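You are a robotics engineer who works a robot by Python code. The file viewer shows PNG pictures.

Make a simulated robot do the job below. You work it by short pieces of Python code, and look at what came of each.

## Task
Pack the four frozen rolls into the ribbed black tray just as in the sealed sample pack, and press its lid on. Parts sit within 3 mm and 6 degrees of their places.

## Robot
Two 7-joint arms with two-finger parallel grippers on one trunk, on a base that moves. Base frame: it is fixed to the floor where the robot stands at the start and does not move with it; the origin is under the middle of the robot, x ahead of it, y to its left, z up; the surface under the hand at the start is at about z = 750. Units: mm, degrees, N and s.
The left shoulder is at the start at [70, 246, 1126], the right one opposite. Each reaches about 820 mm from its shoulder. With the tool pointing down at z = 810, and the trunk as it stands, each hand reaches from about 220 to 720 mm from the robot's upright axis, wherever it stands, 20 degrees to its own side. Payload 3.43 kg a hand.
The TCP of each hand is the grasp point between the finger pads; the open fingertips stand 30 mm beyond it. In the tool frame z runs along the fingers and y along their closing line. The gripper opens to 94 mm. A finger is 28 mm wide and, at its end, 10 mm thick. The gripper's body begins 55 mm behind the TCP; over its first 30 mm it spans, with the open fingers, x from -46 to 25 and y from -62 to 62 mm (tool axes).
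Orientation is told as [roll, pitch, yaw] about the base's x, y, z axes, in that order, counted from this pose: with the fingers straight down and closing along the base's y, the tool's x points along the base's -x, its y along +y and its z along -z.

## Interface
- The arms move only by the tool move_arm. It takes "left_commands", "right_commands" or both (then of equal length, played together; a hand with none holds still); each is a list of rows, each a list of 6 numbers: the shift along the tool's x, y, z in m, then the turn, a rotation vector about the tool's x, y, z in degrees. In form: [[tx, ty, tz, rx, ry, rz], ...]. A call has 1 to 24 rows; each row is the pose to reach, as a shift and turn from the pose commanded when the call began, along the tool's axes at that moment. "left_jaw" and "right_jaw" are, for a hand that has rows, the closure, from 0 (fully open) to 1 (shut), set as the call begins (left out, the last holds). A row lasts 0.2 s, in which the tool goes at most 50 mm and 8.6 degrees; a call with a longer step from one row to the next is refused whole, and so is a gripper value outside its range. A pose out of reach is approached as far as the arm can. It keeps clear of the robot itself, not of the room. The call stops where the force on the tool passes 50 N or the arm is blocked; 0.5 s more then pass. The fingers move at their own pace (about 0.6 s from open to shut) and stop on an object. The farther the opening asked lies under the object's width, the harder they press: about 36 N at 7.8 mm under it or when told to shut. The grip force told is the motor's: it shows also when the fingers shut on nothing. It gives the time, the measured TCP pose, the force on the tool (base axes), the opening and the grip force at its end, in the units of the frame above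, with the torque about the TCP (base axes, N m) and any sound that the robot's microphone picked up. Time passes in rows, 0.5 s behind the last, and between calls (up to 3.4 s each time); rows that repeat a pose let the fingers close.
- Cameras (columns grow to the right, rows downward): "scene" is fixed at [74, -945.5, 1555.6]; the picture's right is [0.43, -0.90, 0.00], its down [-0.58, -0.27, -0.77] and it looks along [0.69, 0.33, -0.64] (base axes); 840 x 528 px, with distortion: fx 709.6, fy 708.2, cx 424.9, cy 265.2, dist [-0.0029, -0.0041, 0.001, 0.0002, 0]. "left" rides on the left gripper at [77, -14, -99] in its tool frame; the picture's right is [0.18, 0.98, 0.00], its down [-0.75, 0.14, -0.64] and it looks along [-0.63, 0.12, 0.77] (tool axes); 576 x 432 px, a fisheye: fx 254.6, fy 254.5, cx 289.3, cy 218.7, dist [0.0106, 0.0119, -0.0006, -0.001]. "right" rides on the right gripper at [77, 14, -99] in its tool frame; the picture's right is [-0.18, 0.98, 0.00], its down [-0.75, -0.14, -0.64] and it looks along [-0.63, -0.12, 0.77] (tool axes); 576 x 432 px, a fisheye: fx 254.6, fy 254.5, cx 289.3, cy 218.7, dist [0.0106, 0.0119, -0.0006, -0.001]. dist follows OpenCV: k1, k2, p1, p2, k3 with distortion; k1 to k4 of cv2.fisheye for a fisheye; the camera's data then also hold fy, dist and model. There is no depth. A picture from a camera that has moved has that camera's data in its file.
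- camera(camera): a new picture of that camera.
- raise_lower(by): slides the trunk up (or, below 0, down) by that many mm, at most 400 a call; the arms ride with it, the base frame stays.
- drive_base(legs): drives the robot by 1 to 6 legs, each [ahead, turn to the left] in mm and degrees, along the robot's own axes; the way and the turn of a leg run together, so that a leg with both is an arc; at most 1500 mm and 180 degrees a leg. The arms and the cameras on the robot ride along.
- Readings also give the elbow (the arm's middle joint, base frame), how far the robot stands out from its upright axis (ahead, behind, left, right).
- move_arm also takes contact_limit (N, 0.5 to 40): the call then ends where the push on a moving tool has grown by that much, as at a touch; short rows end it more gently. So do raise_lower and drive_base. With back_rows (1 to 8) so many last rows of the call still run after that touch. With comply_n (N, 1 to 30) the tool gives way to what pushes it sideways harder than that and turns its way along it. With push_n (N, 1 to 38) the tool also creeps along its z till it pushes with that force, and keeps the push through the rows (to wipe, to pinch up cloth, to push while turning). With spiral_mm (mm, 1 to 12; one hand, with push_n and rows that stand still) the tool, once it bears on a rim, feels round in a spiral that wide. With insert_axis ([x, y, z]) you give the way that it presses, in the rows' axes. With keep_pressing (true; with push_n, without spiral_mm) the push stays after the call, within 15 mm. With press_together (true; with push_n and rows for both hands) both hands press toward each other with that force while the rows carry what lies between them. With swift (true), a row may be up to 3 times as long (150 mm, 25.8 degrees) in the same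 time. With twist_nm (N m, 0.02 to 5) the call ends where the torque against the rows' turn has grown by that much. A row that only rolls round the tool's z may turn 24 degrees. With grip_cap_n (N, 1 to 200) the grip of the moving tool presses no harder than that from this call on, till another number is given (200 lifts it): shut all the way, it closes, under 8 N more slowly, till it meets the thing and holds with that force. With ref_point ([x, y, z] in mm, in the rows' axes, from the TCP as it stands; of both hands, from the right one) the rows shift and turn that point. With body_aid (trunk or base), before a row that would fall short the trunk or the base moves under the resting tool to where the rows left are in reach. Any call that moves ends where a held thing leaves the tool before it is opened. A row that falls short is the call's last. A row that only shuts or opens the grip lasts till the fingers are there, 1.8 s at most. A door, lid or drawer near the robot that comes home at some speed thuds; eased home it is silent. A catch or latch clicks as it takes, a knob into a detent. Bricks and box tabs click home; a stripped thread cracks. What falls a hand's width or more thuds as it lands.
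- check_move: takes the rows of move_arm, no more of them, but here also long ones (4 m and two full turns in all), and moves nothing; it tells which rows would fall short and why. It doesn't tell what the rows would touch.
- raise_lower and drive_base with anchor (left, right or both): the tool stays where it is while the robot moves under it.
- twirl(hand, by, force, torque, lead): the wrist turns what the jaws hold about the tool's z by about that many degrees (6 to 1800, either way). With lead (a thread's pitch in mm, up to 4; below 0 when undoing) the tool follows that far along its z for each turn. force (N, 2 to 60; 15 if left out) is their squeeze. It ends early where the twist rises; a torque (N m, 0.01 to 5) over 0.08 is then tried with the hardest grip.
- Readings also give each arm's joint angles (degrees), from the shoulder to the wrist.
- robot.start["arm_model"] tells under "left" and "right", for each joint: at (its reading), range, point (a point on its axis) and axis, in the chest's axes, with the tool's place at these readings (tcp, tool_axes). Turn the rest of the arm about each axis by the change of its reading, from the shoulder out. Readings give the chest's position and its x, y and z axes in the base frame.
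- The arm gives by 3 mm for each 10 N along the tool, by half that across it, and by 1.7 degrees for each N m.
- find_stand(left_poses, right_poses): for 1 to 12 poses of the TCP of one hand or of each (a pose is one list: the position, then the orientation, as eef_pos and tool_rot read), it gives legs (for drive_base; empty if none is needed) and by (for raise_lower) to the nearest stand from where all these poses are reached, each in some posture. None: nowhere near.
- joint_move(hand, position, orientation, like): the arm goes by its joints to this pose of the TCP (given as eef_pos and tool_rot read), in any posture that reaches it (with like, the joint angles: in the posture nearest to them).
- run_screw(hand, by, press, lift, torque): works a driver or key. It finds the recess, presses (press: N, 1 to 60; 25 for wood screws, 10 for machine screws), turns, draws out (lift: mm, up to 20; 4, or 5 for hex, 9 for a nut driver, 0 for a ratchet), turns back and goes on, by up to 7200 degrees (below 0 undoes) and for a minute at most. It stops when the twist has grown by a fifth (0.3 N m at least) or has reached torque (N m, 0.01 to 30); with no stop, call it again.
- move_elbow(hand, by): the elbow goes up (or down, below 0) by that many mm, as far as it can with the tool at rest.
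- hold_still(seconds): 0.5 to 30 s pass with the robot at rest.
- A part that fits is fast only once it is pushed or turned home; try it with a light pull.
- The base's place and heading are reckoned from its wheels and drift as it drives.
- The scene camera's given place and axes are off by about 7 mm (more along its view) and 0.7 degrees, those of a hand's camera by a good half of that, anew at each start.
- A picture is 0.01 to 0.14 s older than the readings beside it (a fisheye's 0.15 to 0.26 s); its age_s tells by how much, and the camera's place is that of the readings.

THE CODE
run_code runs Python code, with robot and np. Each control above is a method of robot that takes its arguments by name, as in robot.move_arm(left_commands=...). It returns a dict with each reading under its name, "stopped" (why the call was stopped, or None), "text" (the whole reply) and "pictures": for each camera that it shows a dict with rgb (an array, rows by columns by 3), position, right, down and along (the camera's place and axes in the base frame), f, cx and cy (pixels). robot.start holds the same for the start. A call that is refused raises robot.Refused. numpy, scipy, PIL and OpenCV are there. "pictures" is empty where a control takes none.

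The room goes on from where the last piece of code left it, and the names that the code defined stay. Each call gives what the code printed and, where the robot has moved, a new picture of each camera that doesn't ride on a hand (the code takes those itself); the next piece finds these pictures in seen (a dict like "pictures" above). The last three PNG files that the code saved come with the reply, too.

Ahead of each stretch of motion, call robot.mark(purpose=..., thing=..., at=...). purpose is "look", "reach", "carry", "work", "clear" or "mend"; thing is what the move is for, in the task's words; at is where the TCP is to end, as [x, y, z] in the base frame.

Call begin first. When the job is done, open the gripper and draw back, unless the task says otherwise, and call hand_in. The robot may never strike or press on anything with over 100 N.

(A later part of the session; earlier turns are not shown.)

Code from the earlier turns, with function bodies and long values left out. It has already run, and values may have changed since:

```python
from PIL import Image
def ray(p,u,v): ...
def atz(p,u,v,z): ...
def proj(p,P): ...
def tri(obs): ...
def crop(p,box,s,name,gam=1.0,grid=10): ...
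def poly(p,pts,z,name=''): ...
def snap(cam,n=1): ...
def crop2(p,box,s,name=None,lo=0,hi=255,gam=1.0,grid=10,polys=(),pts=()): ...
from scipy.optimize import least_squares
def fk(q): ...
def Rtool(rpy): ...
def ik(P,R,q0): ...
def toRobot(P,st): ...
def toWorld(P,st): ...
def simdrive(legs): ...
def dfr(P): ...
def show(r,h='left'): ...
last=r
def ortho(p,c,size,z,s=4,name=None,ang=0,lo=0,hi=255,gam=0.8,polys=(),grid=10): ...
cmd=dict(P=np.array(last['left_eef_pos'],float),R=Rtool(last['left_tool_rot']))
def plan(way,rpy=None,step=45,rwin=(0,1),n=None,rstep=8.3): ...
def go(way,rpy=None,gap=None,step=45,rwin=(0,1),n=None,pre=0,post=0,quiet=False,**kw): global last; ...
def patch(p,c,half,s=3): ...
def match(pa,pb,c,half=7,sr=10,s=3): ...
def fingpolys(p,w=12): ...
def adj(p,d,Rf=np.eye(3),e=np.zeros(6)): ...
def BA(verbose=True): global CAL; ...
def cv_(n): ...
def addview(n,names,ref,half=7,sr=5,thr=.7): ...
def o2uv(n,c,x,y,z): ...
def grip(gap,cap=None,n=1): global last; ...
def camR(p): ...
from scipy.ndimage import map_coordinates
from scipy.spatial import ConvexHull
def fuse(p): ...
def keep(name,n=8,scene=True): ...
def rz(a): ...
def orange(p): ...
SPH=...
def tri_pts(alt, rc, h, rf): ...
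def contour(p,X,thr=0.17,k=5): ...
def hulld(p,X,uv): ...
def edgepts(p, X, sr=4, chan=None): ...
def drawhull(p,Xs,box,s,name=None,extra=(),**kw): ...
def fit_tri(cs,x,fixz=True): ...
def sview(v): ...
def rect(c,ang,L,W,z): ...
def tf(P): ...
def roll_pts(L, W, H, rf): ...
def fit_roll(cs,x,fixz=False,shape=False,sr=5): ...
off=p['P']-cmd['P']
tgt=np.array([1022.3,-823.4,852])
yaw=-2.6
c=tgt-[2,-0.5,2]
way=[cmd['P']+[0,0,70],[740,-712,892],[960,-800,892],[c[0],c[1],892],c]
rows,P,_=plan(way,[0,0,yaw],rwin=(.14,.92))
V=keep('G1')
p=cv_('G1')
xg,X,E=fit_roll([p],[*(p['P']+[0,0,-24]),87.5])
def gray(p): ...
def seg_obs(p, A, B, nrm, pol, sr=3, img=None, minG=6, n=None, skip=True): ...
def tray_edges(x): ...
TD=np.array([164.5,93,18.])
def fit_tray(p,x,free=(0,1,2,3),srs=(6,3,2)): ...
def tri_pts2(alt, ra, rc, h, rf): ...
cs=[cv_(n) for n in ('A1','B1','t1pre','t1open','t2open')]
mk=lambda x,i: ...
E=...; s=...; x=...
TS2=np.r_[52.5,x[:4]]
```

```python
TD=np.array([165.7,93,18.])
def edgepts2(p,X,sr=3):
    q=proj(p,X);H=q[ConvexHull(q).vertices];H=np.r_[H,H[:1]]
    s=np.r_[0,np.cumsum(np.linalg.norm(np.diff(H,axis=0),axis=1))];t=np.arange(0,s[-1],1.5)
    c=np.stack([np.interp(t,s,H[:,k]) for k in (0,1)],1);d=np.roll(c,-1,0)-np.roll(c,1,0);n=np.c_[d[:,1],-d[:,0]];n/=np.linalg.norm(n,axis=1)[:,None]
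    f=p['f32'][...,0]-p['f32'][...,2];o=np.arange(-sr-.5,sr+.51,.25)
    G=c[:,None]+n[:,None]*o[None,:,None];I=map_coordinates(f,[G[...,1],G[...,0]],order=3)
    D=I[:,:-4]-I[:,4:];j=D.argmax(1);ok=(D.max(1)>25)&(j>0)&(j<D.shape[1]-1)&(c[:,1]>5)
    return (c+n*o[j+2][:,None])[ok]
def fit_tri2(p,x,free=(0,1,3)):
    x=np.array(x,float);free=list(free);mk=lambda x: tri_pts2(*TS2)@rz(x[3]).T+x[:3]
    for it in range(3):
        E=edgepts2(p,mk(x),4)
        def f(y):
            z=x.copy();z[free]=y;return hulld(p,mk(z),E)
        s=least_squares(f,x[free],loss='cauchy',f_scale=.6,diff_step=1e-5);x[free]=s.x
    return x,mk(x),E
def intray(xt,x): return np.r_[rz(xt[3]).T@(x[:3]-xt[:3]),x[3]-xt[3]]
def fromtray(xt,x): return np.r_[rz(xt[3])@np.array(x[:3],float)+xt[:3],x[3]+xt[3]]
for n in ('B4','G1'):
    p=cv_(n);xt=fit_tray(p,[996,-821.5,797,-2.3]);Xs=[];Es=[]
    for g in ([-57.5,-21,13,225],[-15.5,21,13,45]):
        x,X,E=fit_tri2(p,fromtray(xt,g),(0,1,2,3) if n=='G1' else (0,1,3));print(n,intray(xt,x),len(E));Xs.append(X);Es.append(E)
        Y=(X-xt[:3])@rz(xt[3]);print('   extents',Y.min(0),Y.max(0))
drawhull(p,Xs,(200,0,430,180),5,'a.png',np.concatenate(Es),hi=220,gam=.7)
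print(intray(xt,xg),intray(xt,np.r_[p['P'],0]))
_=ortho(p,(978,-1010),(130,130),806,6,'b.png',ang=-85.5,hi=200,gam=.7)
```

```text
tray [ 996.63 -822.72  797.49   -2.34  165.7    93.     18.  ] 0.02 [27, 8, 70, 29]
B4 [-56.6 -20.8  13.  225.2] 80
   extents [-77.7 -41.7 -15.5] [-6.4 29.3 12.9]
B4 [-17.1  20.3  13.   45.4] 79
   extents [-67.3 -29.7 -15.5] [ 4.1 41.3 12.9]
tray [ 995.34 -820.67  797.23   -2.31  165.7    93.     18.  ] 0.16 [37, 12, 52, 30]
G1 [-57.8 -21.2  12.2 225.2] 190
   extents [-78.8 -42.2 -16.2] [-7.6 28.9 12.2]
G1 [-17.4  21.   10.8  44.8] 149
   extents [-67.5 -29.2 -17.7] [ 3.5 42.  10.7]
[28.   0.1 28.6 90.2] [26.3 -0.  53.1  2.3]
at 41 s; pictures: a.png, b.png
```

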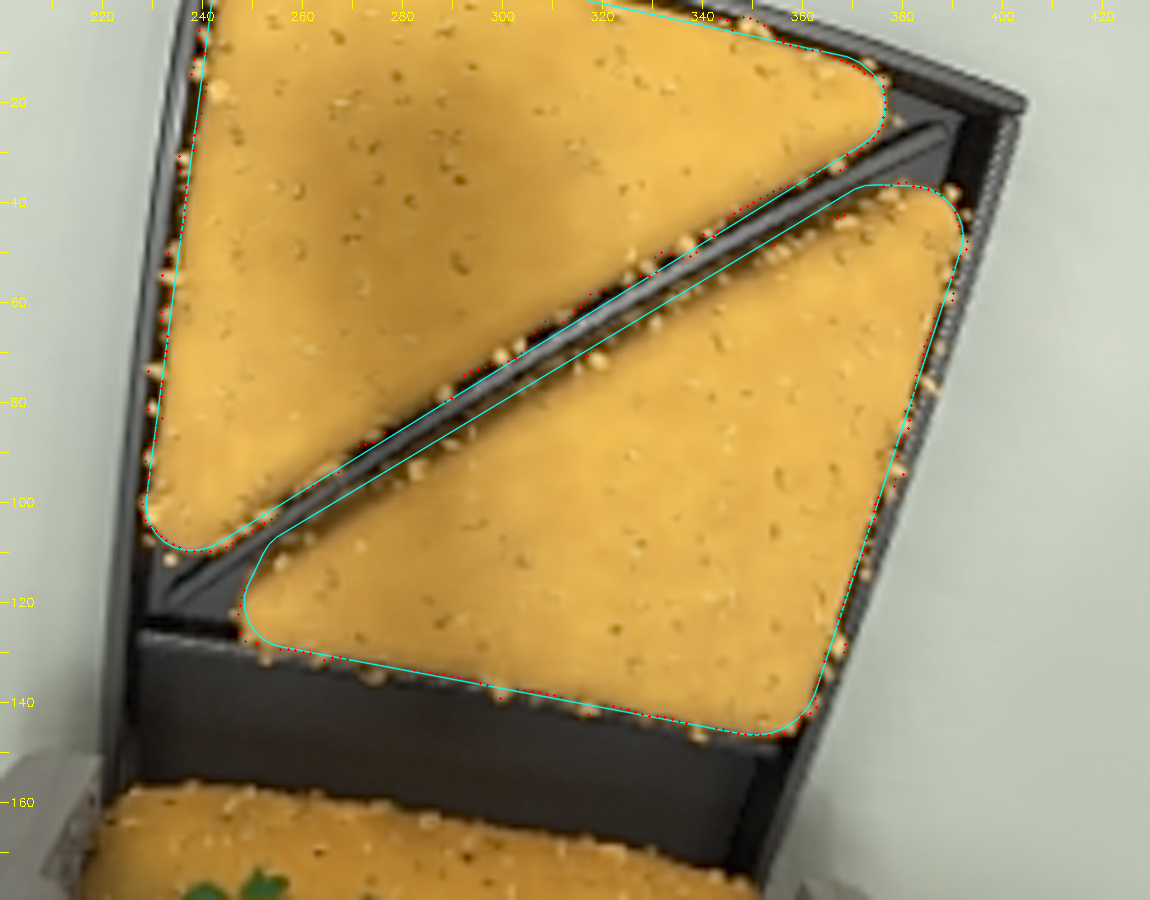

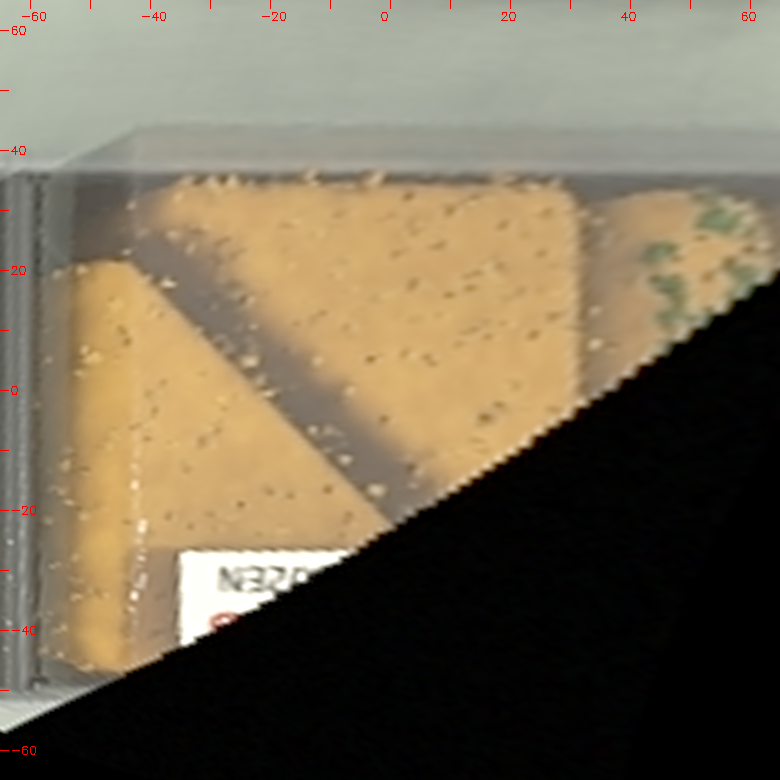

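```python
d=np.array([-0.5,0,0]);dz=829.2-p['P'][2]
go([cmd['P']+d+[0,0,dz/2],cmd['P']+d+[0,0,dz]],[0,0,-2.7],step=7,contact_limit=3)
V=keep('G2');p=cv_('G2');xt=fit_tray(p,xt)
xg,X,E=fit_roll([p],[*(p['P']+[1.7,0,-24]),87.5]);print(intray(xt,xg),intray(xt,np.r_[p['P'],0]))
drawhull(p,[X],(150,0,450,290),4,'a.png',E[0],hi=220,gam=.6)
_=crop2(V['scene'],(520,220,650,340),8,'c.png',0,200,0.6)
```

```text
rows 5 cmd [1019.8 -822.9  828.9]
t 42.7 stopped None
  _eef_pos [1022.1, -823.5, 831.1]
  _tool_rot [0.2, 0.2, -2.8]
  _wrist_force [-0.2, 0.1, -0.4]
  _wrist_torque [0.0, -0.02, 0.01]
  _finger_gap 82.0
  _finger_force 14.4
  _joint angles [111.8, 56.8, 39.8, 79.4, 89.2, 73.2, -105.1]
  _elbow [1038.4, -520.1, 1168.0]
  left joints allow a turn about the tool's z of: [60.0, -270.0]
  robot x, y, heading: [544.1, -314.3, -85.9]
  stands out: [597.0, 272.0, 553.0, 539.0]
  chest position: [542.6, -317.7, 1126.1]
tray [ 995.15 -822.01  797.26   -2.49  165.7    93.     18.  ] 0.13 [39, 7, 48, 38]
roll [1023.6 -823.7  807.4   87.4   84.    30.6   29.3   12. ] 0.716103304226678 [211]
[28.5 -0.4 10.1 89.9] [27.2 -0.3 34.1  2.5]
at 43 s; pictures: scene, a.png, c.png
```

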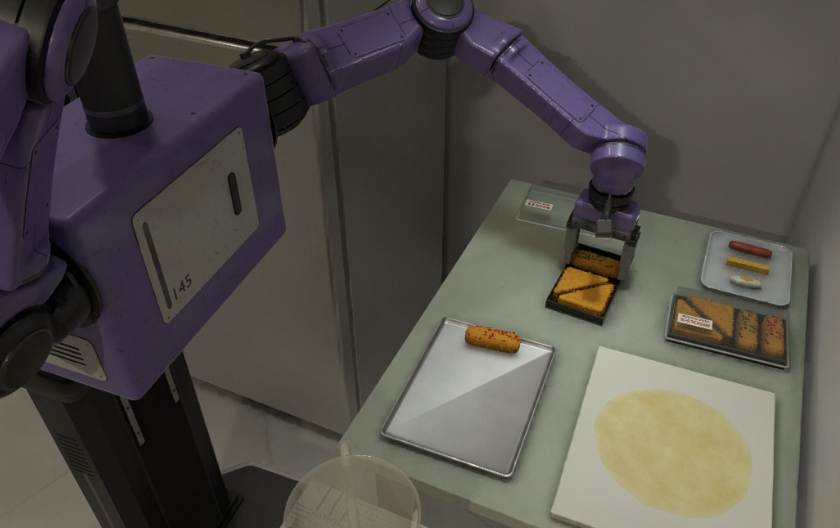

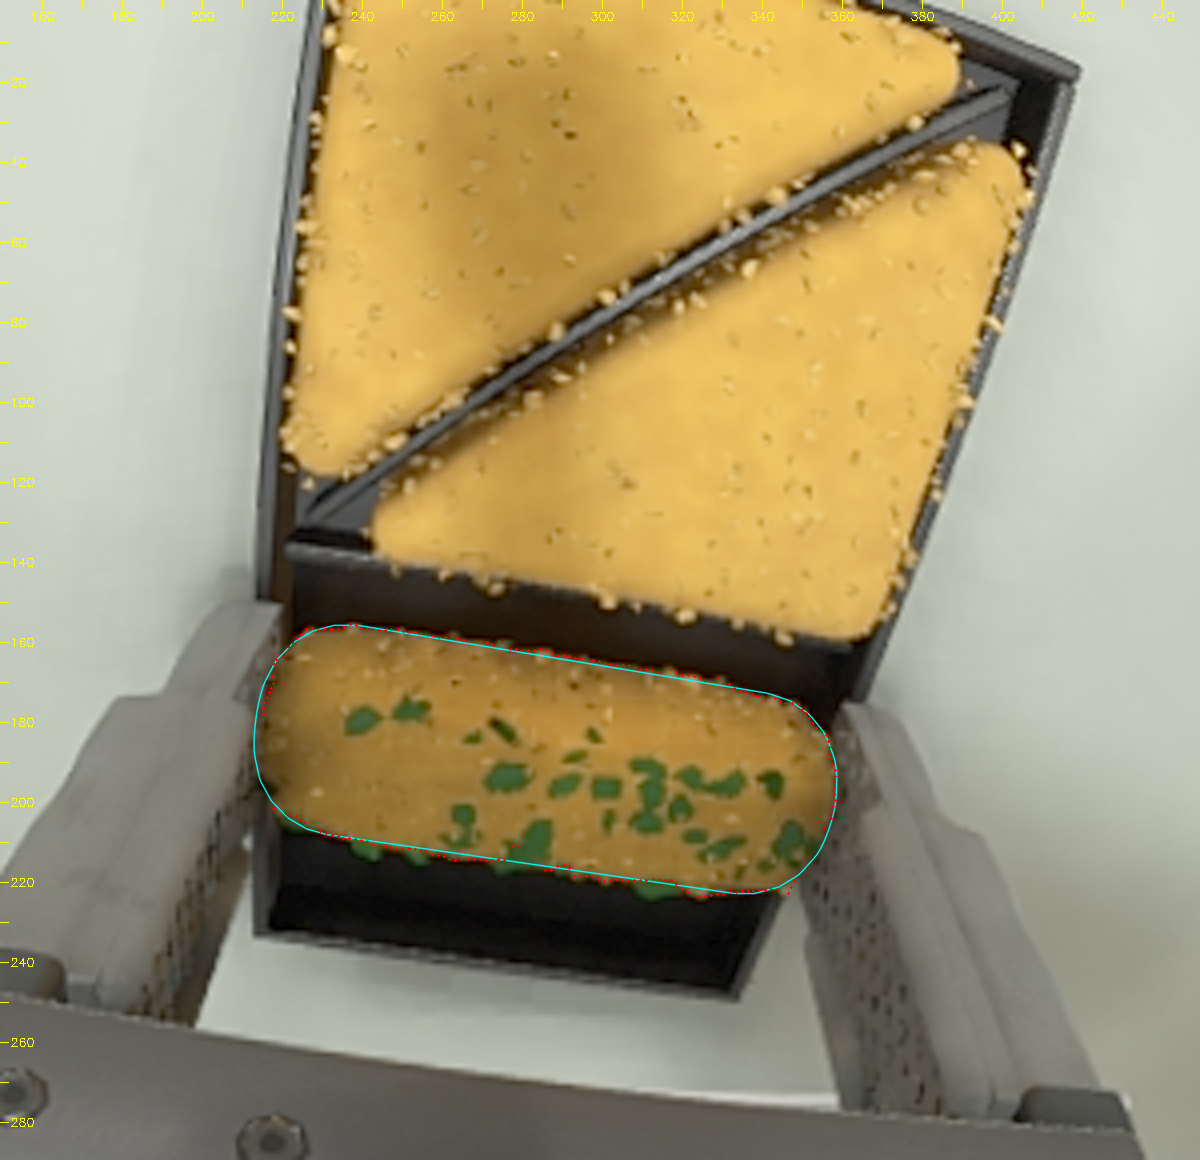

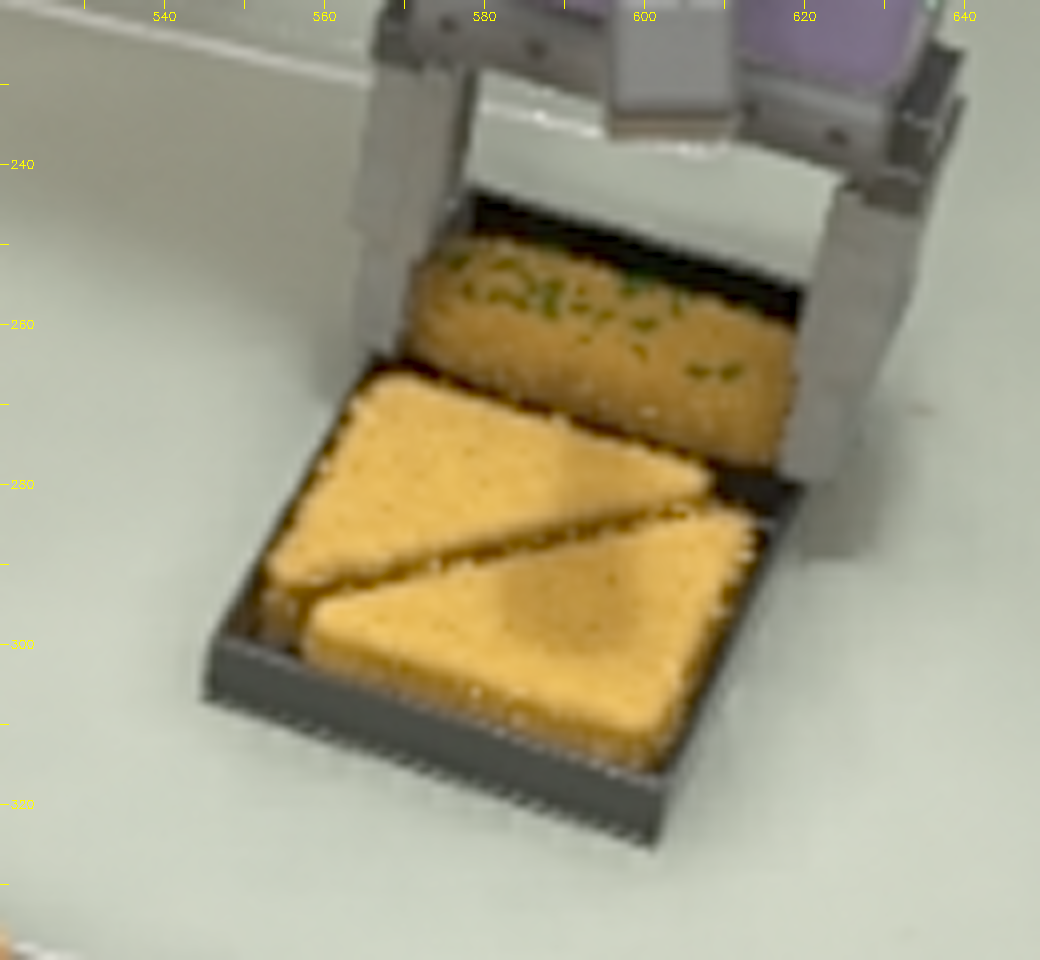

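```python
go([cmd['P']+[-1.3,0.3,-2.3]])
V=keep('G3');p=cv_('G3');xt=fit_tray(p,xt);print(intray(xt,np.r_[p['P'],0]))
robot.mark(purpose='clear',thing='green roll',at=[1021,-823.3,829])
grip(88)
V=keep('G4');p=cv_('G4');xt=fit_tray(p,xt)
RS=np.array([82.6,30.3,29,12.])
xg,X,E=fit_roll([p],fromtray(xt,[26.6,0,1,90]));print(intray(xt,xg),intray(xt,np.r_[p['P'],0]))
drawhull(p,[X],(150,0,450,290),4,'a.png',E[0],hi=220,gam=.6)
_=crop2(V['scene'],(520,220,650,340),8,'c.png',0,200,0.6)
```

```text
rows 1 cmd [1018.5 -822.6  826.6]
t 43.3 stopped None
  _eef_pos [1020.9, -822.6, 829.1]
  _tool_rot [0.2, 0.0, -2.8]
  _wrist_force [-0.8, 0.4, -0.8]
  _wrist_torque [-0.01, 0.0, 0.02]
  _finger_gap 82.0
  _finger_force 14.2
  _joint angles [111.5, 56.7, 39.8, 79.4, 89.2, 72.9, -104.8]
  _elbow [1037.1, -525.2, 1169.1]
  left joints allow a turn about the tool's z of: [60.0, -270.0]
  robot x, y, heading: [544.1, -314.3, -85.9]
  stands out: [597.0, 272.0, 552.0, 539.0]
  chest position: [542.6, -317.8, 1126.1]
tray [ 994.66 -821.16  795.99   -2.37  165.7    93.     18.  ] 0.13 [36, 8, 49, 37]
[26.6 -0.5 32.8  2.4]
t 44.0 stopped None
  _eef_pos [1020.9, -822.5, 828.8]
  _tool_rot [0.1, 0.0, -2.8]
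  _wrist_force [0.2, -0.5, -0.2]
  _wrist_torque [0.01, -0.05, 0.03]
  _finger_gap 89.9
  _finger_force 0.1
  _joint angles [111.4, 56.7, 39.9, 79.4, 89.3, 72.9, -104.8]
  _elbow [1037.1, -525.2, 1169.1]
  left joints allow a turn about the tool's z of: [60.0, -270.0]
  robot x, y, heading: [544.1, -314.3, -85.9]
  stands out: [601.0, 272.0, 552.0, 539.0]
  chest position: [542.5, -317.7, 1126.1]
tray [ 995.35 -821.54  797.34   -2.35  165.7    93.     18.  ] 0.13 [29, 8, 58, 37]
roll [1021.3 -822.7  797.9   86.9   82.6   30.3   29.    12. ] 0.6011377951488157 [149]
[26.  -0.1  0.5 89.3] [25.9 -0.1 31.1  2.4]
at 44 s; pictures: scene, a.png, c.png
```

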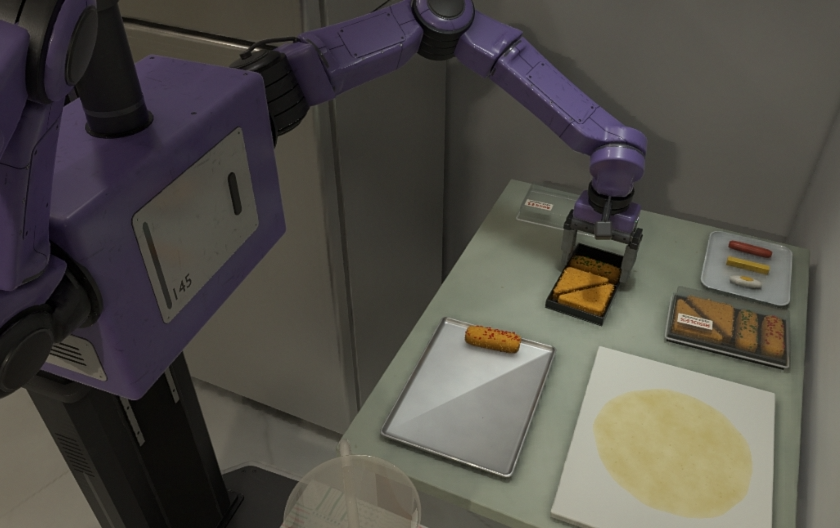

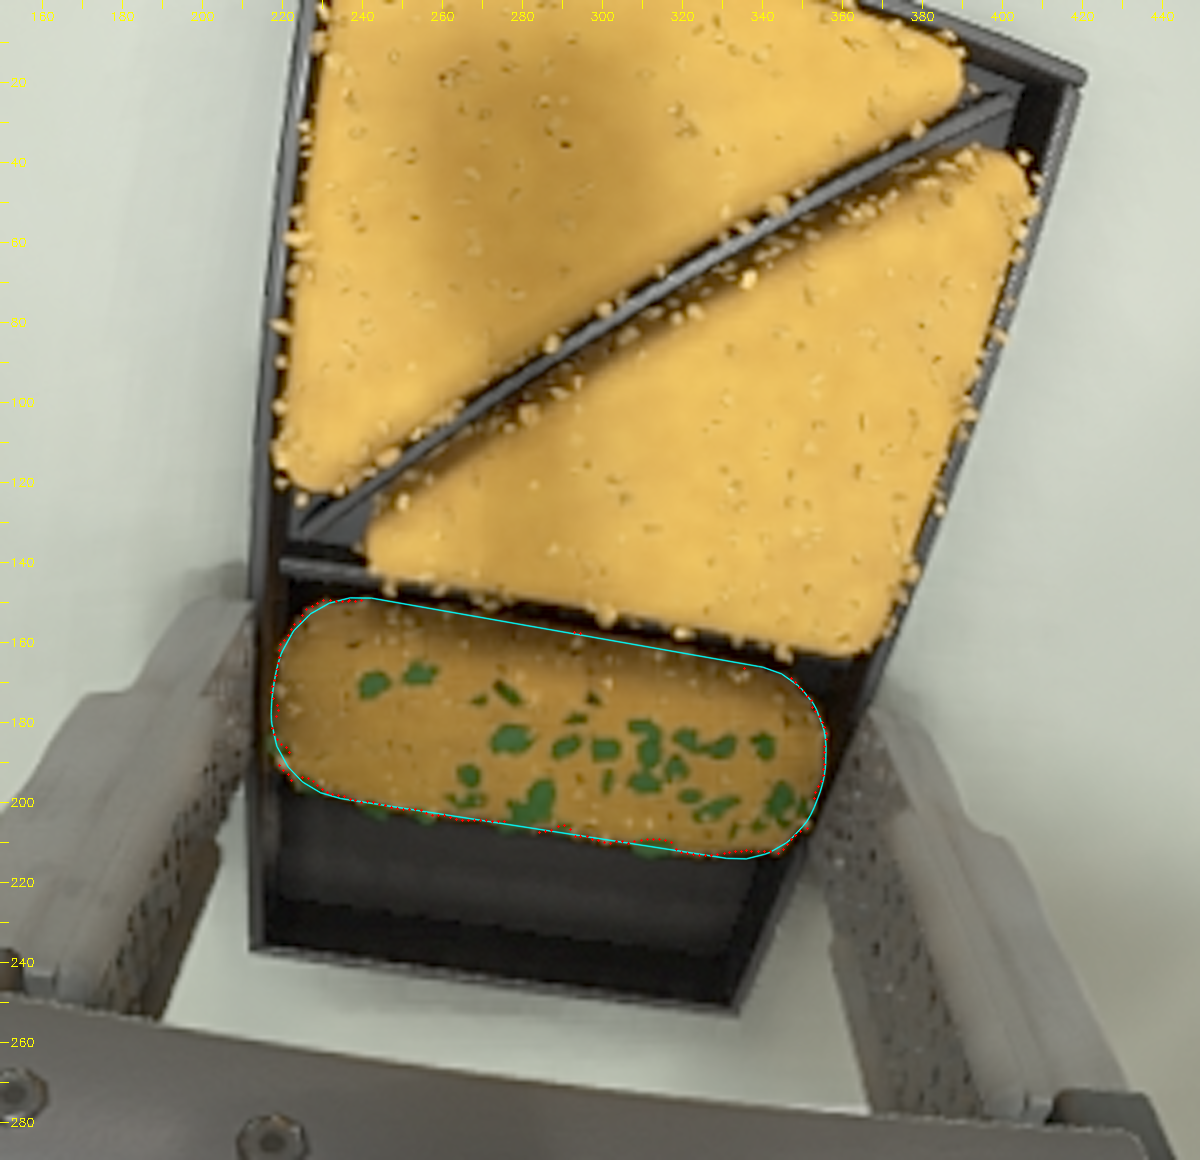

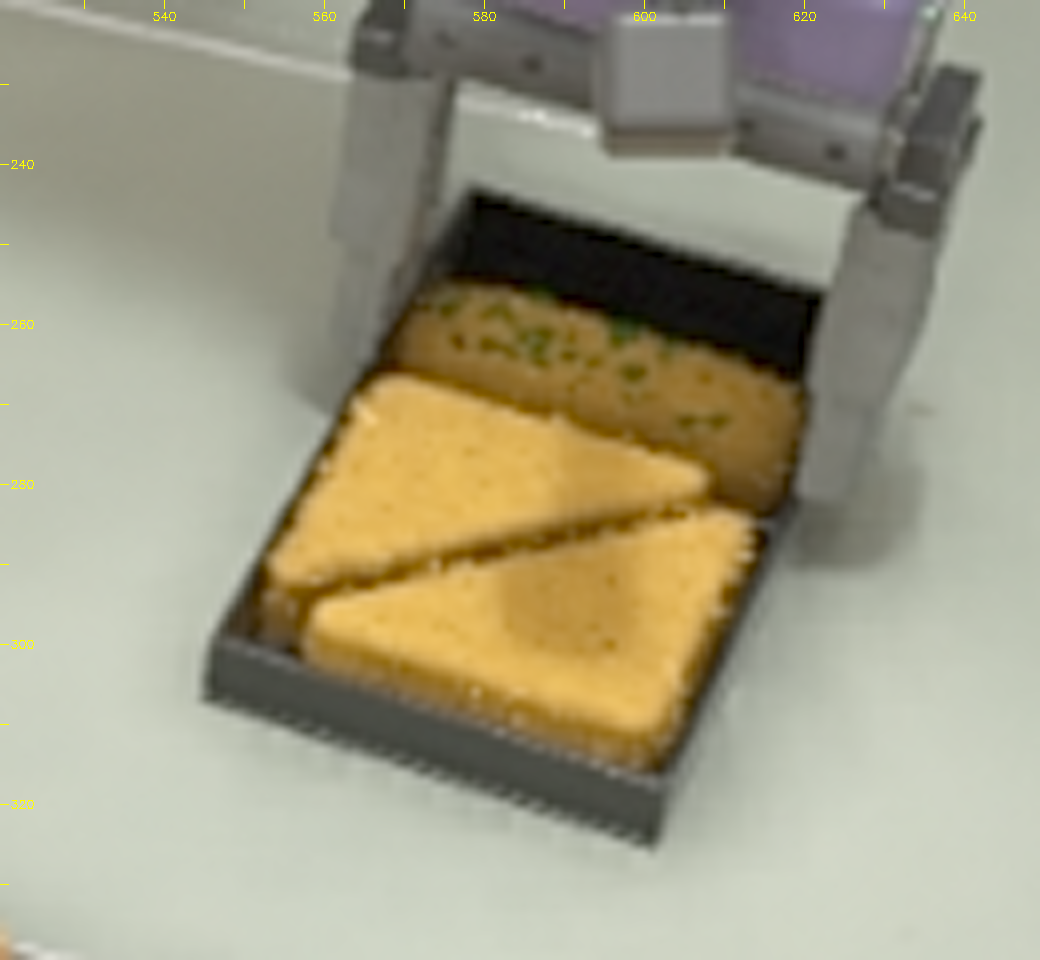

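```python
tgt=np.array([793.5,-724.5,850]);yaw=9.4
c=tgt-[2,0,2.3]
way=[cmd['P']+[0,0,55],[960,-797,880],[840,-745,880],[c[0],c[1],880],c]
rows,P,_=plan(way,[0,0,yaw],rwin=(.25,.85));print(robot.check_move(left_commands=rows)['text']);print(P[:4])
robot.mark(purpose='reach',thing='red roll',at=[793.5,-724.5,822])
go(way,[0,0,yaw],rwin=(.25,.85),gap=94)
V=keep('rpre');p=cv_('rpre')
xr,X,E=fit_roll([p],[793.5,-724.5,797.5,99.4]);print(xr[:3]-p['P'],p['P']-cmd['P'])
drawhull(p,[X],(150,60,450,290),4,'a.png',E[0],hi=220,gam=.7)
```

```text
every row is in reach
[[1018.5 -822.6  843.6]
 [1010.4 -819.   875.3]
 [ 972.4 -802.4  880.4]
 [ 933.3 -785.4  880.1]]
rows 9 cmd [ 791.5 -724.5  847.7]
t 46.4 stopped None
  _eef_pos [795.3, -722.0, 849.0]
  _tool_rot [0.1, 0.1, 9.2]
  _wrist_force [0.0, 0.2, 0.3]
  _wrist_torque [0.02, 0.0, -0.02]
  _finger_gap 94.2
  _finger_force 0.0
  _joint angles [118.8, 52.0, 42.5, 120.4, 74.2, 71.6, -44.8]
  _elbow [1020.5, -533.2, 1200.5]
  left joints allow a turn about the tool's z of: [130.0, -220.0]
  robot x, y, heading: [544.1, -314.3, -85.9]
  stands out: [485.0, 272.0, 540.0, 539.0]
  chest position: [542.4, -317.5, 1126.1]
roll [ 793.7 -724.   798.3   98.9   82.6   30.3   29.    12. ] 0.545073338417339 [207]
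[ -2.   -1.4 -51. ] [4.2 1.9 1.6]
at 46 s; pictures: scene, a.png
```

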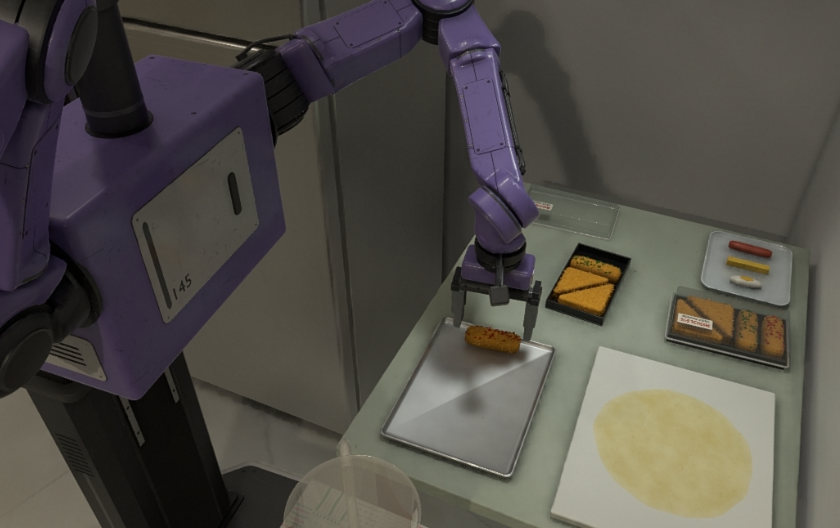

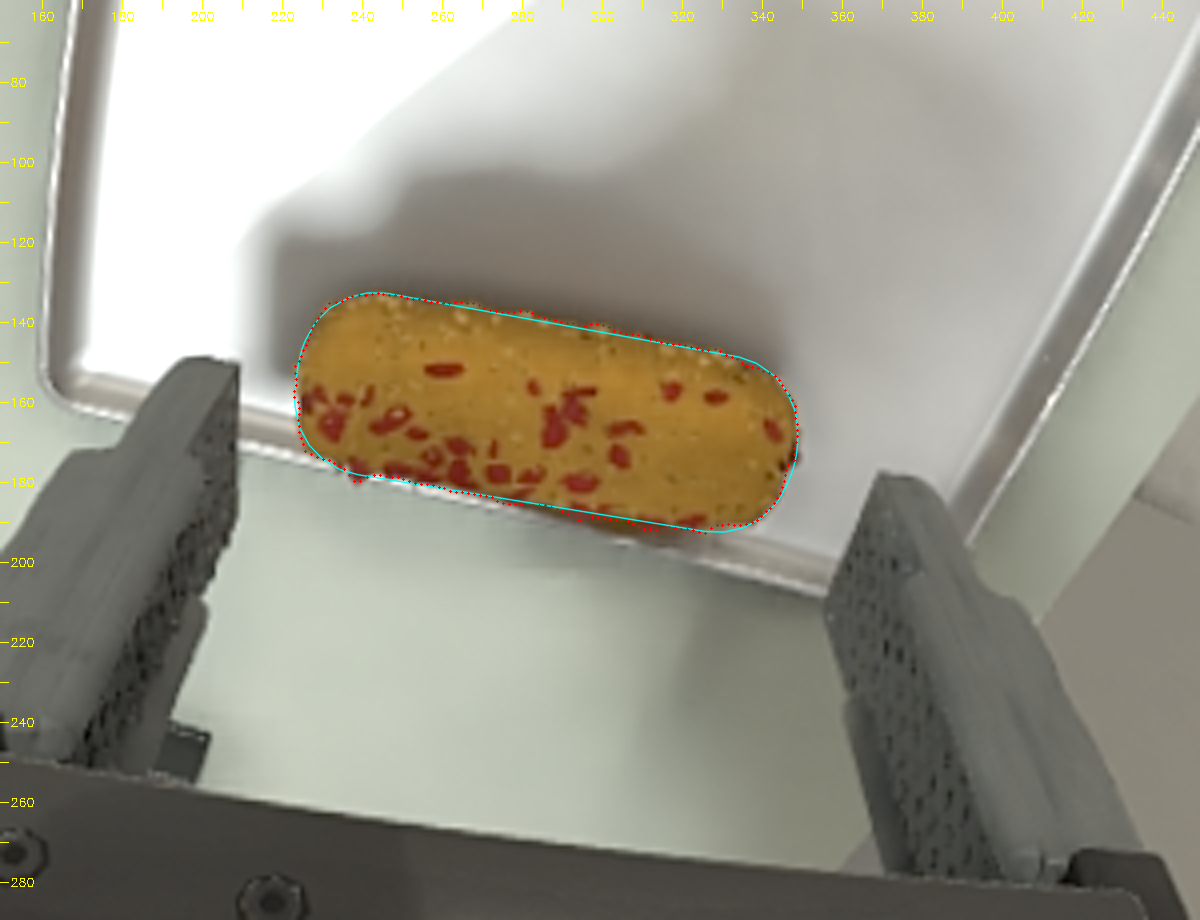

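```python
off=np.array([3,0.2,1.6]);tgt=np.array([793.7,-724,822.5])
robot.mark(purpose='reach',thing='red roll',at=tgt.tolist())
go([tgt-off+[0,0,16],tgt-off],[0,0,9.1],step=14)
V=keep('ropen');p=cv_('ropen')
xr,X,E=fit_roll([p],xr);print(xr[:3]-p['P'])
assert last['stopped'] is None and np.linalg.norm((xr[:3]-p['P'])[:2])<4
grip(0,15)
V=keep('rshut');p=cv_('rshut')
xr,X,E=fit_roll([p],xr);print(xr[:3]-p['P']);inh=xr[:3]-p['P']
assert 80<last['left_finger_gap']<84
tgt=fromtray(xt,[63,0,50,0])[:3]-[inh[0],0,0];yaw=-2.4-(xr[3]-90-9.1)
c=tgt-[2.2,0,2]
way=[cmd['P']+[0,0,62],[850,-746,884],[1010,-806,884],[c[0],c[1],884],c]
robot.mark(purpose='carry',thing='red roll',at=[float(tgt[0]),float(tgt[1]),829])
go(way,[0,0,yaw],rwin=(.25,.85))
V=keep('R1');p=cv_('R1');xt=fit_tray(p,xt)
xr,X,E=fit_roll([p],[*(p['P']+inh),87.6]);print(intray(xt,xr),intray(xt,np.r_[p['P'],0]),p['P']-cmd['P'])
xg,X2,E2=fit_roll([p],fromtray(xt,[26,0,.5,89.5]),True,sr=3);print(intray(xt,xg))
drawhull(p,[X,X2],(0,0,576,432),2,'a.png',E[0],hi=220,gam=.6,grid=20)
Image.fromarray(np.vstack([ortho(p,xt[:2],(200,115),z,5,ang=xt[3],hi=160,gam=.55) for z in (xt[2],)])).save('b.png')
```

```text
rows 2 cmd [ 790.7 -724.2  820.9]
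t 47.4 stopped None
  _eef_pos [795.1, -724.0, 823.6]
  _tool_rot [0.1, 0.1, 9.2]
  _wrist_force [0.7, 0.0, -0.1]
  _wrist_torque [0.02, 0.02, 0.0]
  _finger_gap 94.2
  _finger_force 0.2
  _joint angles [114.6, 50.1, 42.2, 118.3, 72.7, 68.0, -42.6]
  _elbow [1017.3, -544.7, 1188.8]
  left joints allow a turn about the tool's z of: [130.0, -220.0]
  robot x, y, heading: [544.1, -314.3, -85.9]
  stands out: [488.0, 272.0, 535.0, 539.0]
  chest position: [542.5, -317.6, 1126.1]
roll [ 794.1 -725.   797.8   98.9   82.6   30.3   29.    12. ] 0.6385877818055121 [235]
[ -1.   -0.1 -25.2]
t 48.5 stopped None
  _eef_pos [795.0, -724.0, 824.0]
  _tool_rot [0.1, 0.1, 9.2]
  _wrist_force [0.1, 0.6, -0.2]
  _wrist_torque [0.01, -0.03, 0.01]
  _finger_gap 81.6
  _finger_force 13.7
  _joint angles [114.7, 50.2, 42.3, 118.3, 72.8, 68.1, -42.7]
  _elbow [1019.6, -545.2, 1190.6]
  left joints allow a turn about the tool's z of: [130.0, -220.0]
  robot x, y, heading: [544.1, -314.3, -85.9]
  stands out: [485.0, 272.0, 535.0, 539.0]
  chest position: [542.4, -317.6, 1126.1]
roll [ 793.9 -725.1  798.9   98.8   82.6   30.3   29.    12. ] 0.6197696968566504 [230]
[ -1.1  -0.3 -24.4]
rows 10 cmd [1057.2 -824.1  845.3]
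t 51.0 stopped None
  _eef_pos [1058.2, -822.8, 846.0]
  _tool_rot [0.2, 0.1, -2.0]
  _wrist_force [0.9, -0.4, -0.6]
  _wrist_torque [0.0, 0.01, -0.01]
  _finger_gap 81.6
  _finger_force 14.3
  _joint angles [113.5, 57.5, 38.2, 74.4, 91.4, 75.7, -111.7]
  _elbow [1039.7, -516.8, 1173.1]
  left joints allow a turn about the tool's z of: [60.0, -280.0]
  robot x, y, heading: [544.1, -314.2, -85.9]
  stands out: [600.0, 272.0, 556.0, 539.0]
  chest position: [542.5, -317.8, 1126.1]
tray [ 990.87 -820.85  794.52   -2.51  165.7    93.     18.  ] 0.12 [45, 0, 47, 0]
roll [1056.3 -823.3  821.7   87.5   82.6   30.3   29.    12. ] 0.5639192986003536 [231]
[65.5  0.4 27.2 90. ] [67.1  0.7 51.1  2.5] [0.7 1.  0.3]
roll [1022.2 -822.   795.    86.9   82.6   30.3   29.    12. ] 0.6074498832691404 [215]
[31.4  0.2  0.5 89.4]
at 51 s; pictures: scene, a.png, b.png
```

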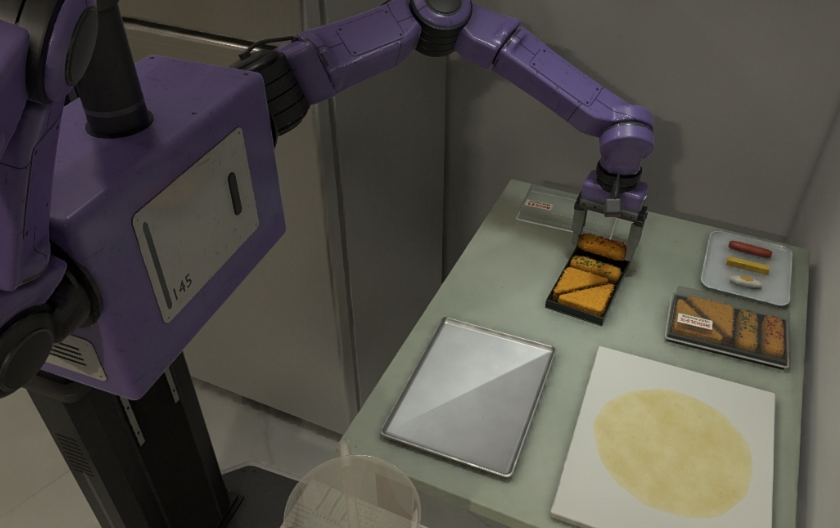

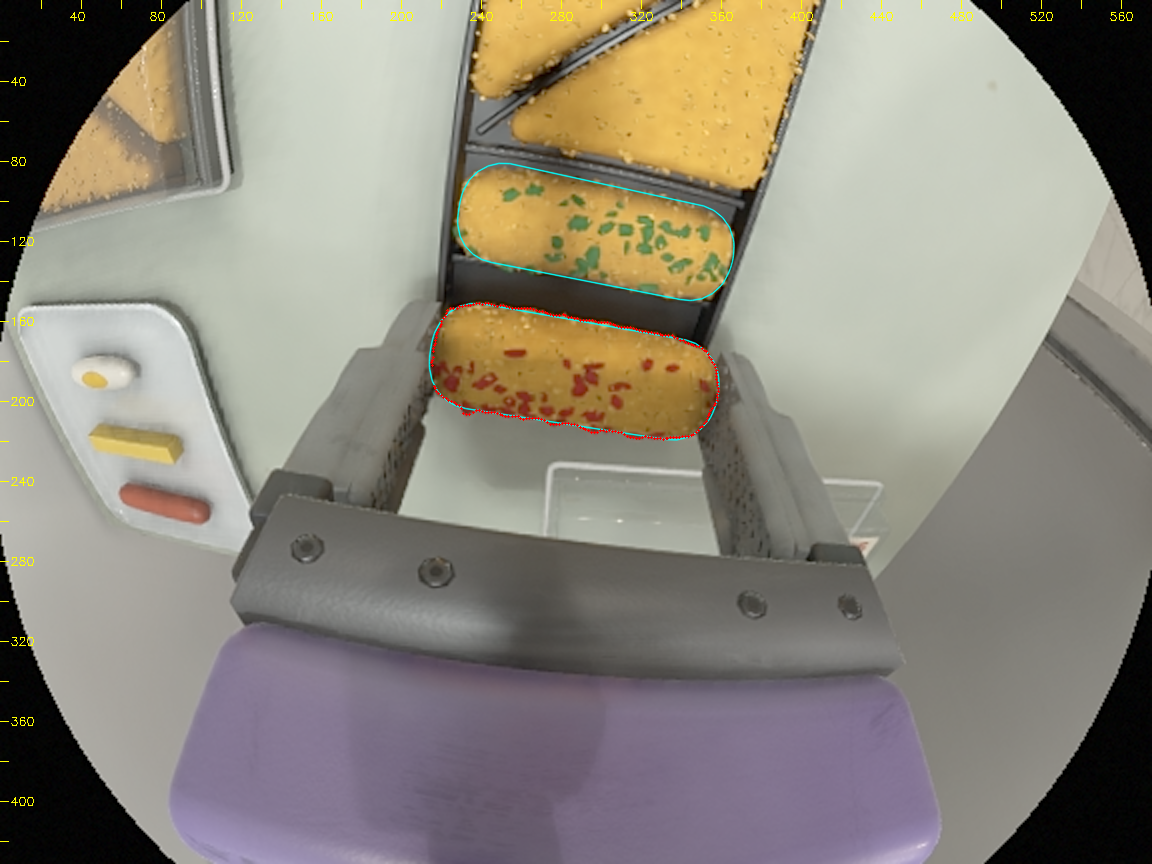

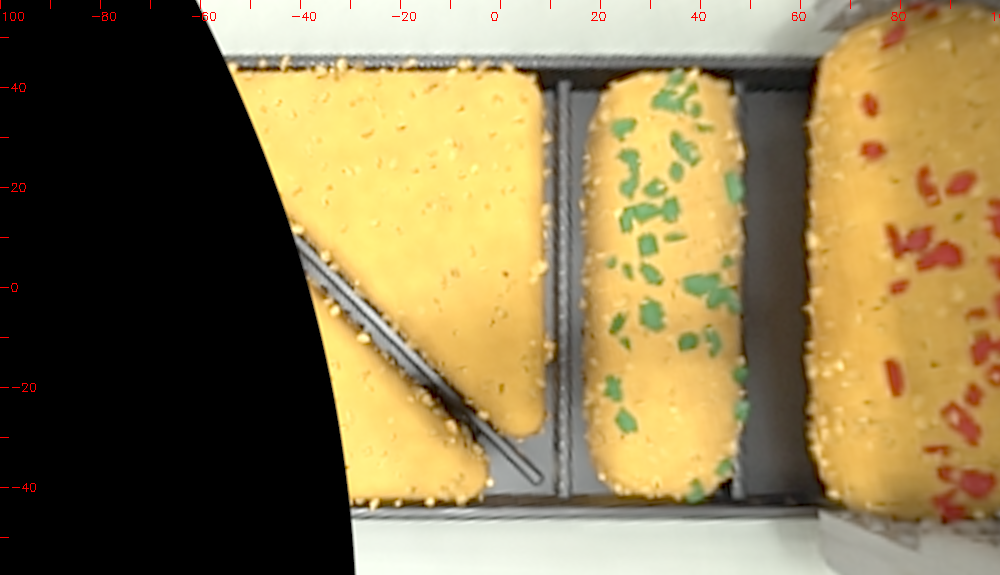

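```python
d=np.array([1.3,-0.1,0]);dz=826.2-cmd['P'][2]
go([cmd['P']+d+[0,0,dz/2],cmd['P']+d+[0,0,dz]],step=7,contact_limit=3)
V=keep('R2');p=cv_('R2');xt=fit_tray(p,[995.3,-821.5,797,-2.4])
xr,X,E=fit_roll([p],[*(p['P']+inh),87.6]);print(intray(xt,xr),intray(xt,np.r_[p['P'],0]),p['P']-cmd['P'])
xg,X2,E2=fit_roll([p],fromtray(xt,[26,0,.5,89.5]),True,sr=3);print(intray(xt,xg))
drawhull(p,[X,X2],(150,0,450,290),4,'a.png',E[0],hi=220,gam=.6)
Image.fromarray(np.vstack([ortho(p,xt[:2],(200,115),z,5,ang=xt[3],hi=160,gam=.55) for z in (xt[2],)])).save('b.png')
```

```text
rows 4 cmd [1058.5 -824.2  826.2]
t 52.8 stopped stopped in row 4 (left hand): the force on the tool changed by as much as was asked; the commanded pose now lies on the row's line, as far along as the tool got
  _eef_pos [1060.1, -826.2, 827.4]
  _tool_rot [0.2, 0.2, -2.0]
  _wrist_force [-0.5, 0.0, -0.7]
  _wrist_torque [0.05, 0.01, -0.01]
  _finger_gap 81.6
  _finger_force 13.7
  _joint angles [110.0, 56.5, 39.1, 72.3, 92.8, 73.5, -111.7]
  _elbow [1036.9, -523.7, 1163.0]
  left joints allow a turn about the tool's z of: [60.0, -280.0]
  robot x, y, heading: [544.1, -314.3, -85.9]
  stands out: [602.0, 272.0, 555.0, 539.0]
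  chest position: [542.7, -317.8, 1126.0]
  stopped in row 4 (left hand): the force on the tool changed by as much as was asked; the commanded pose now lies on the row's line, as far along as the tool got
tray [ 996.38 -822.55  797.46   -2.47  165.7    93.     18.  ] 0.14 [35, 0, 40, 0]
roll [1058.  -826.6  804.1   87.6   82.6   30.3   29.    12. ] 0.621969494207022 [228]
[61.8 -1.4  6.7 90.1] [63.4 -1.  30.3  2.5] [-0.5 -0.1  0.4]
roll [1022.4 -823.6  798.    86.7   82.6   30.3   29.    12. ] 0.5991960314418918 [237]
[26.1  0.1  0.5 89.1]
at 53 s; pictures: scene, a.png, b.png
```

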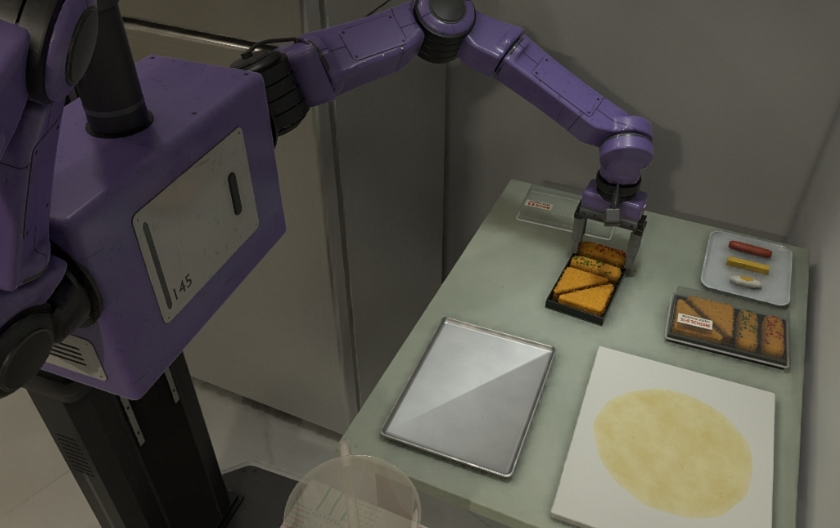

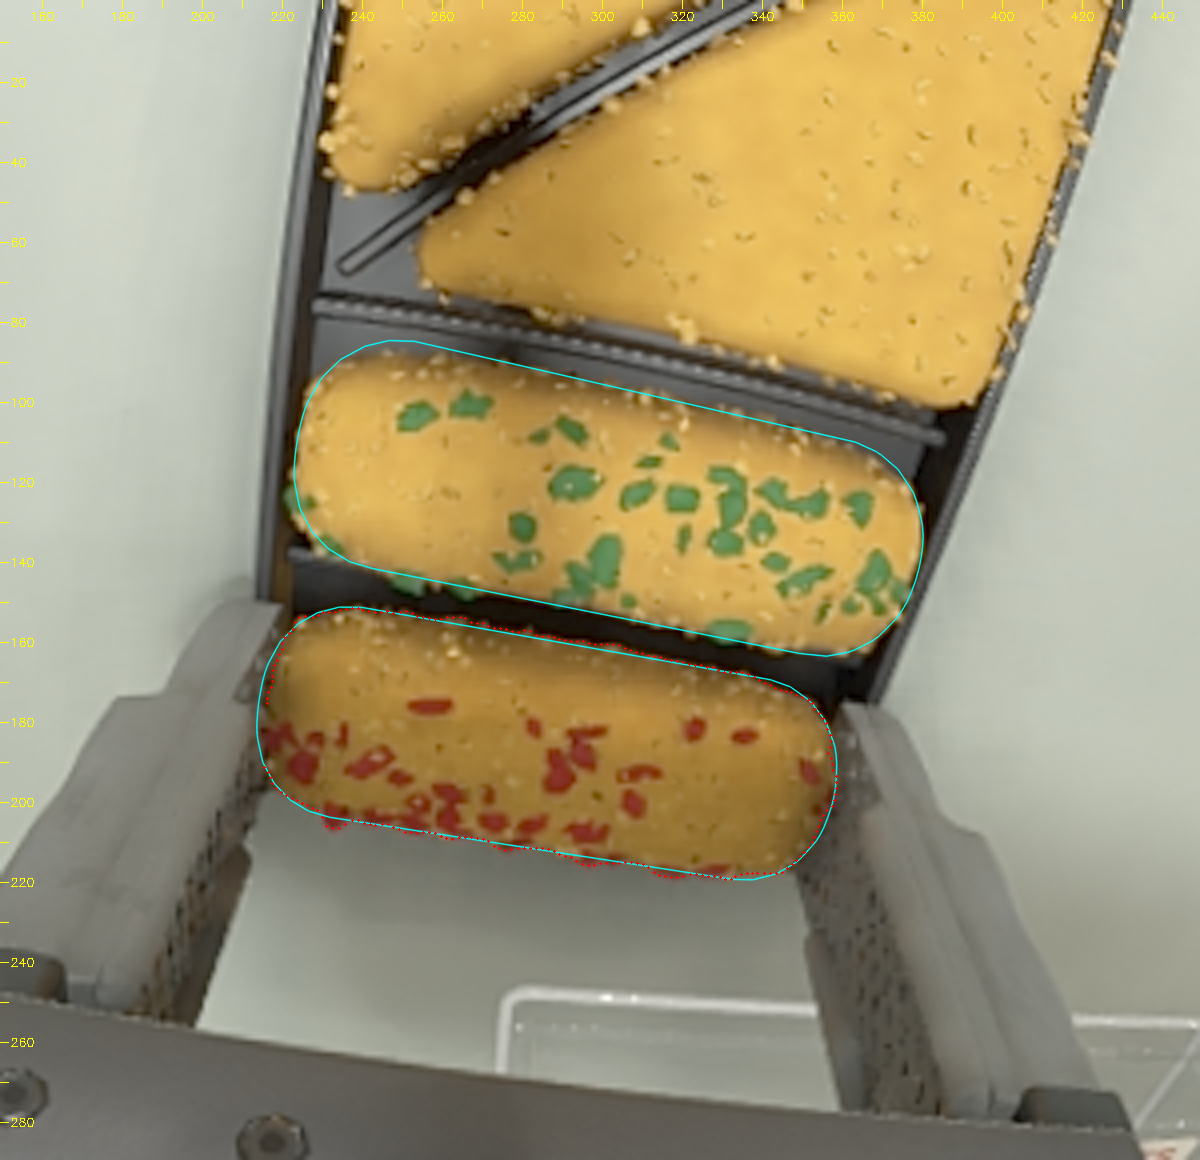

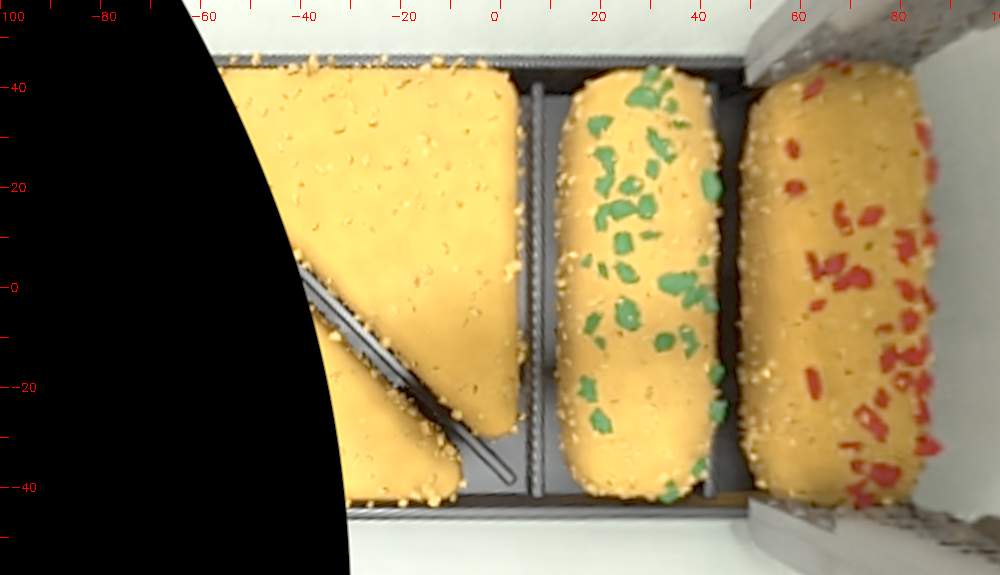

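```python
cmd['P']=np.array([1058.3,-824.8,826]);cmd['R']=Rtool([0,0,yaw])
go([cmd['P']+[0.7,1.2,1.4]])
V=keep('R3');p=cv_('R3');xt=fit_tray(p,xt,(1,2,3));print(intray(xt,np.r_[p['P'],0]))
robot.mark(purpose='clear',thing='red roll',at=[1060.5,-825,829])
grip(88)
V=keep('R4');p=cv_('R4');xt=fit_tray(p,xt,(1,2,3))
xr,X,E=fit_roll([p],fromtray(xt,[62.5,0,.5,90]),sr=3);print(intray(xt,xr),intray(xt,np.r_[p['P'],0]),p['P']-cmd['P'])
drawhull(p,[X],(150,0,450,290),4,'a.png',E[0],hi=220,gam=.6)
Image.fromarray(np.vstack([ortho(p,xt[:2],(200,115),z,5,ang=xt[3],hi=160,gam=.55) for z in (xt[2],)])).save('b.png')
_=crop2(V['scene'],(520,220,650,340),8,'c.png',0,200,0.6)
```

```text
rows 1 cmd [1059.  -823.6  827.4]
t 53.4 stopped None
  _eef_pos [1060.0, -825.8, 829.2]
  _tool_rot [0.2, 0.1, -2.0]
  _wrist_force [-0.8, 0.3, 0.1]
  _wrist_torque [0.04, 0.01, 0.0]
  _finger_gap 81.6
  _finger_force 13.6
  _joint angles [110.5, 56.8, 38.9, 72.8, 92.5, 73.7, -111.7]
  _elbow [1037.6, -521.2, 1164.5]
  left joints allow a turn about the tool's z of: [60.0, -280.0]
  robot x, y, heading: [544.1, -314.3, -85.9]
  stands out: [601.0, 272.0, 555.0, 539.0]
  chest position: [542.6, -317.6, 1126.1]
tray [ 996.38 -822.04  797.86   -2.57  165.7    93.     18.  ] 0.11 [36, 0, 39, 0]
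[63.4 -0.5 31.3  2.6]
t 54.0 stopped None
  _eef_pos [1060.2, -825.8, 829.2]
  _tool_rot [0.2, 0.2, -2.0]
  _wrist_force [0.1, 0.0, -0.4]
  _wrist_torque [0.02, 0.03, 0.01]
  _finger_gap 87.9
  _finger_force 0.0
  _joint angles [110.5, 56.8, 38.9, 72.7, 92.5, 73.7, -111.8]
  _elbow [1037.6, -521.2, 1164.5]
  left joints allow a turn about the tool's z of: [60.0, -280.0]
  robot x, y, heading: [544.1, -314.3, -85.9]
  stands out: [604.0, 272.0, 555.0, 539.0]
  chest position: [542.5, -317.6, 1126.1]
tray [ 996.38 -822.84  796.78   -2.54  165.7    93.     18.  ] 0.12 [38, 0, 37, 4]
roll [1058.6 -825.5  797.3   87.6   82.6   30.3   29.    12. ] 0.382584673589605 [195]
[62.3  0.1  0.5 90.2] [63.6  0.3 32.3  2.5] [ 0.9 -1.8  1.7]
at 54 s; pictures: scene, a.png, b.png, c.png
```

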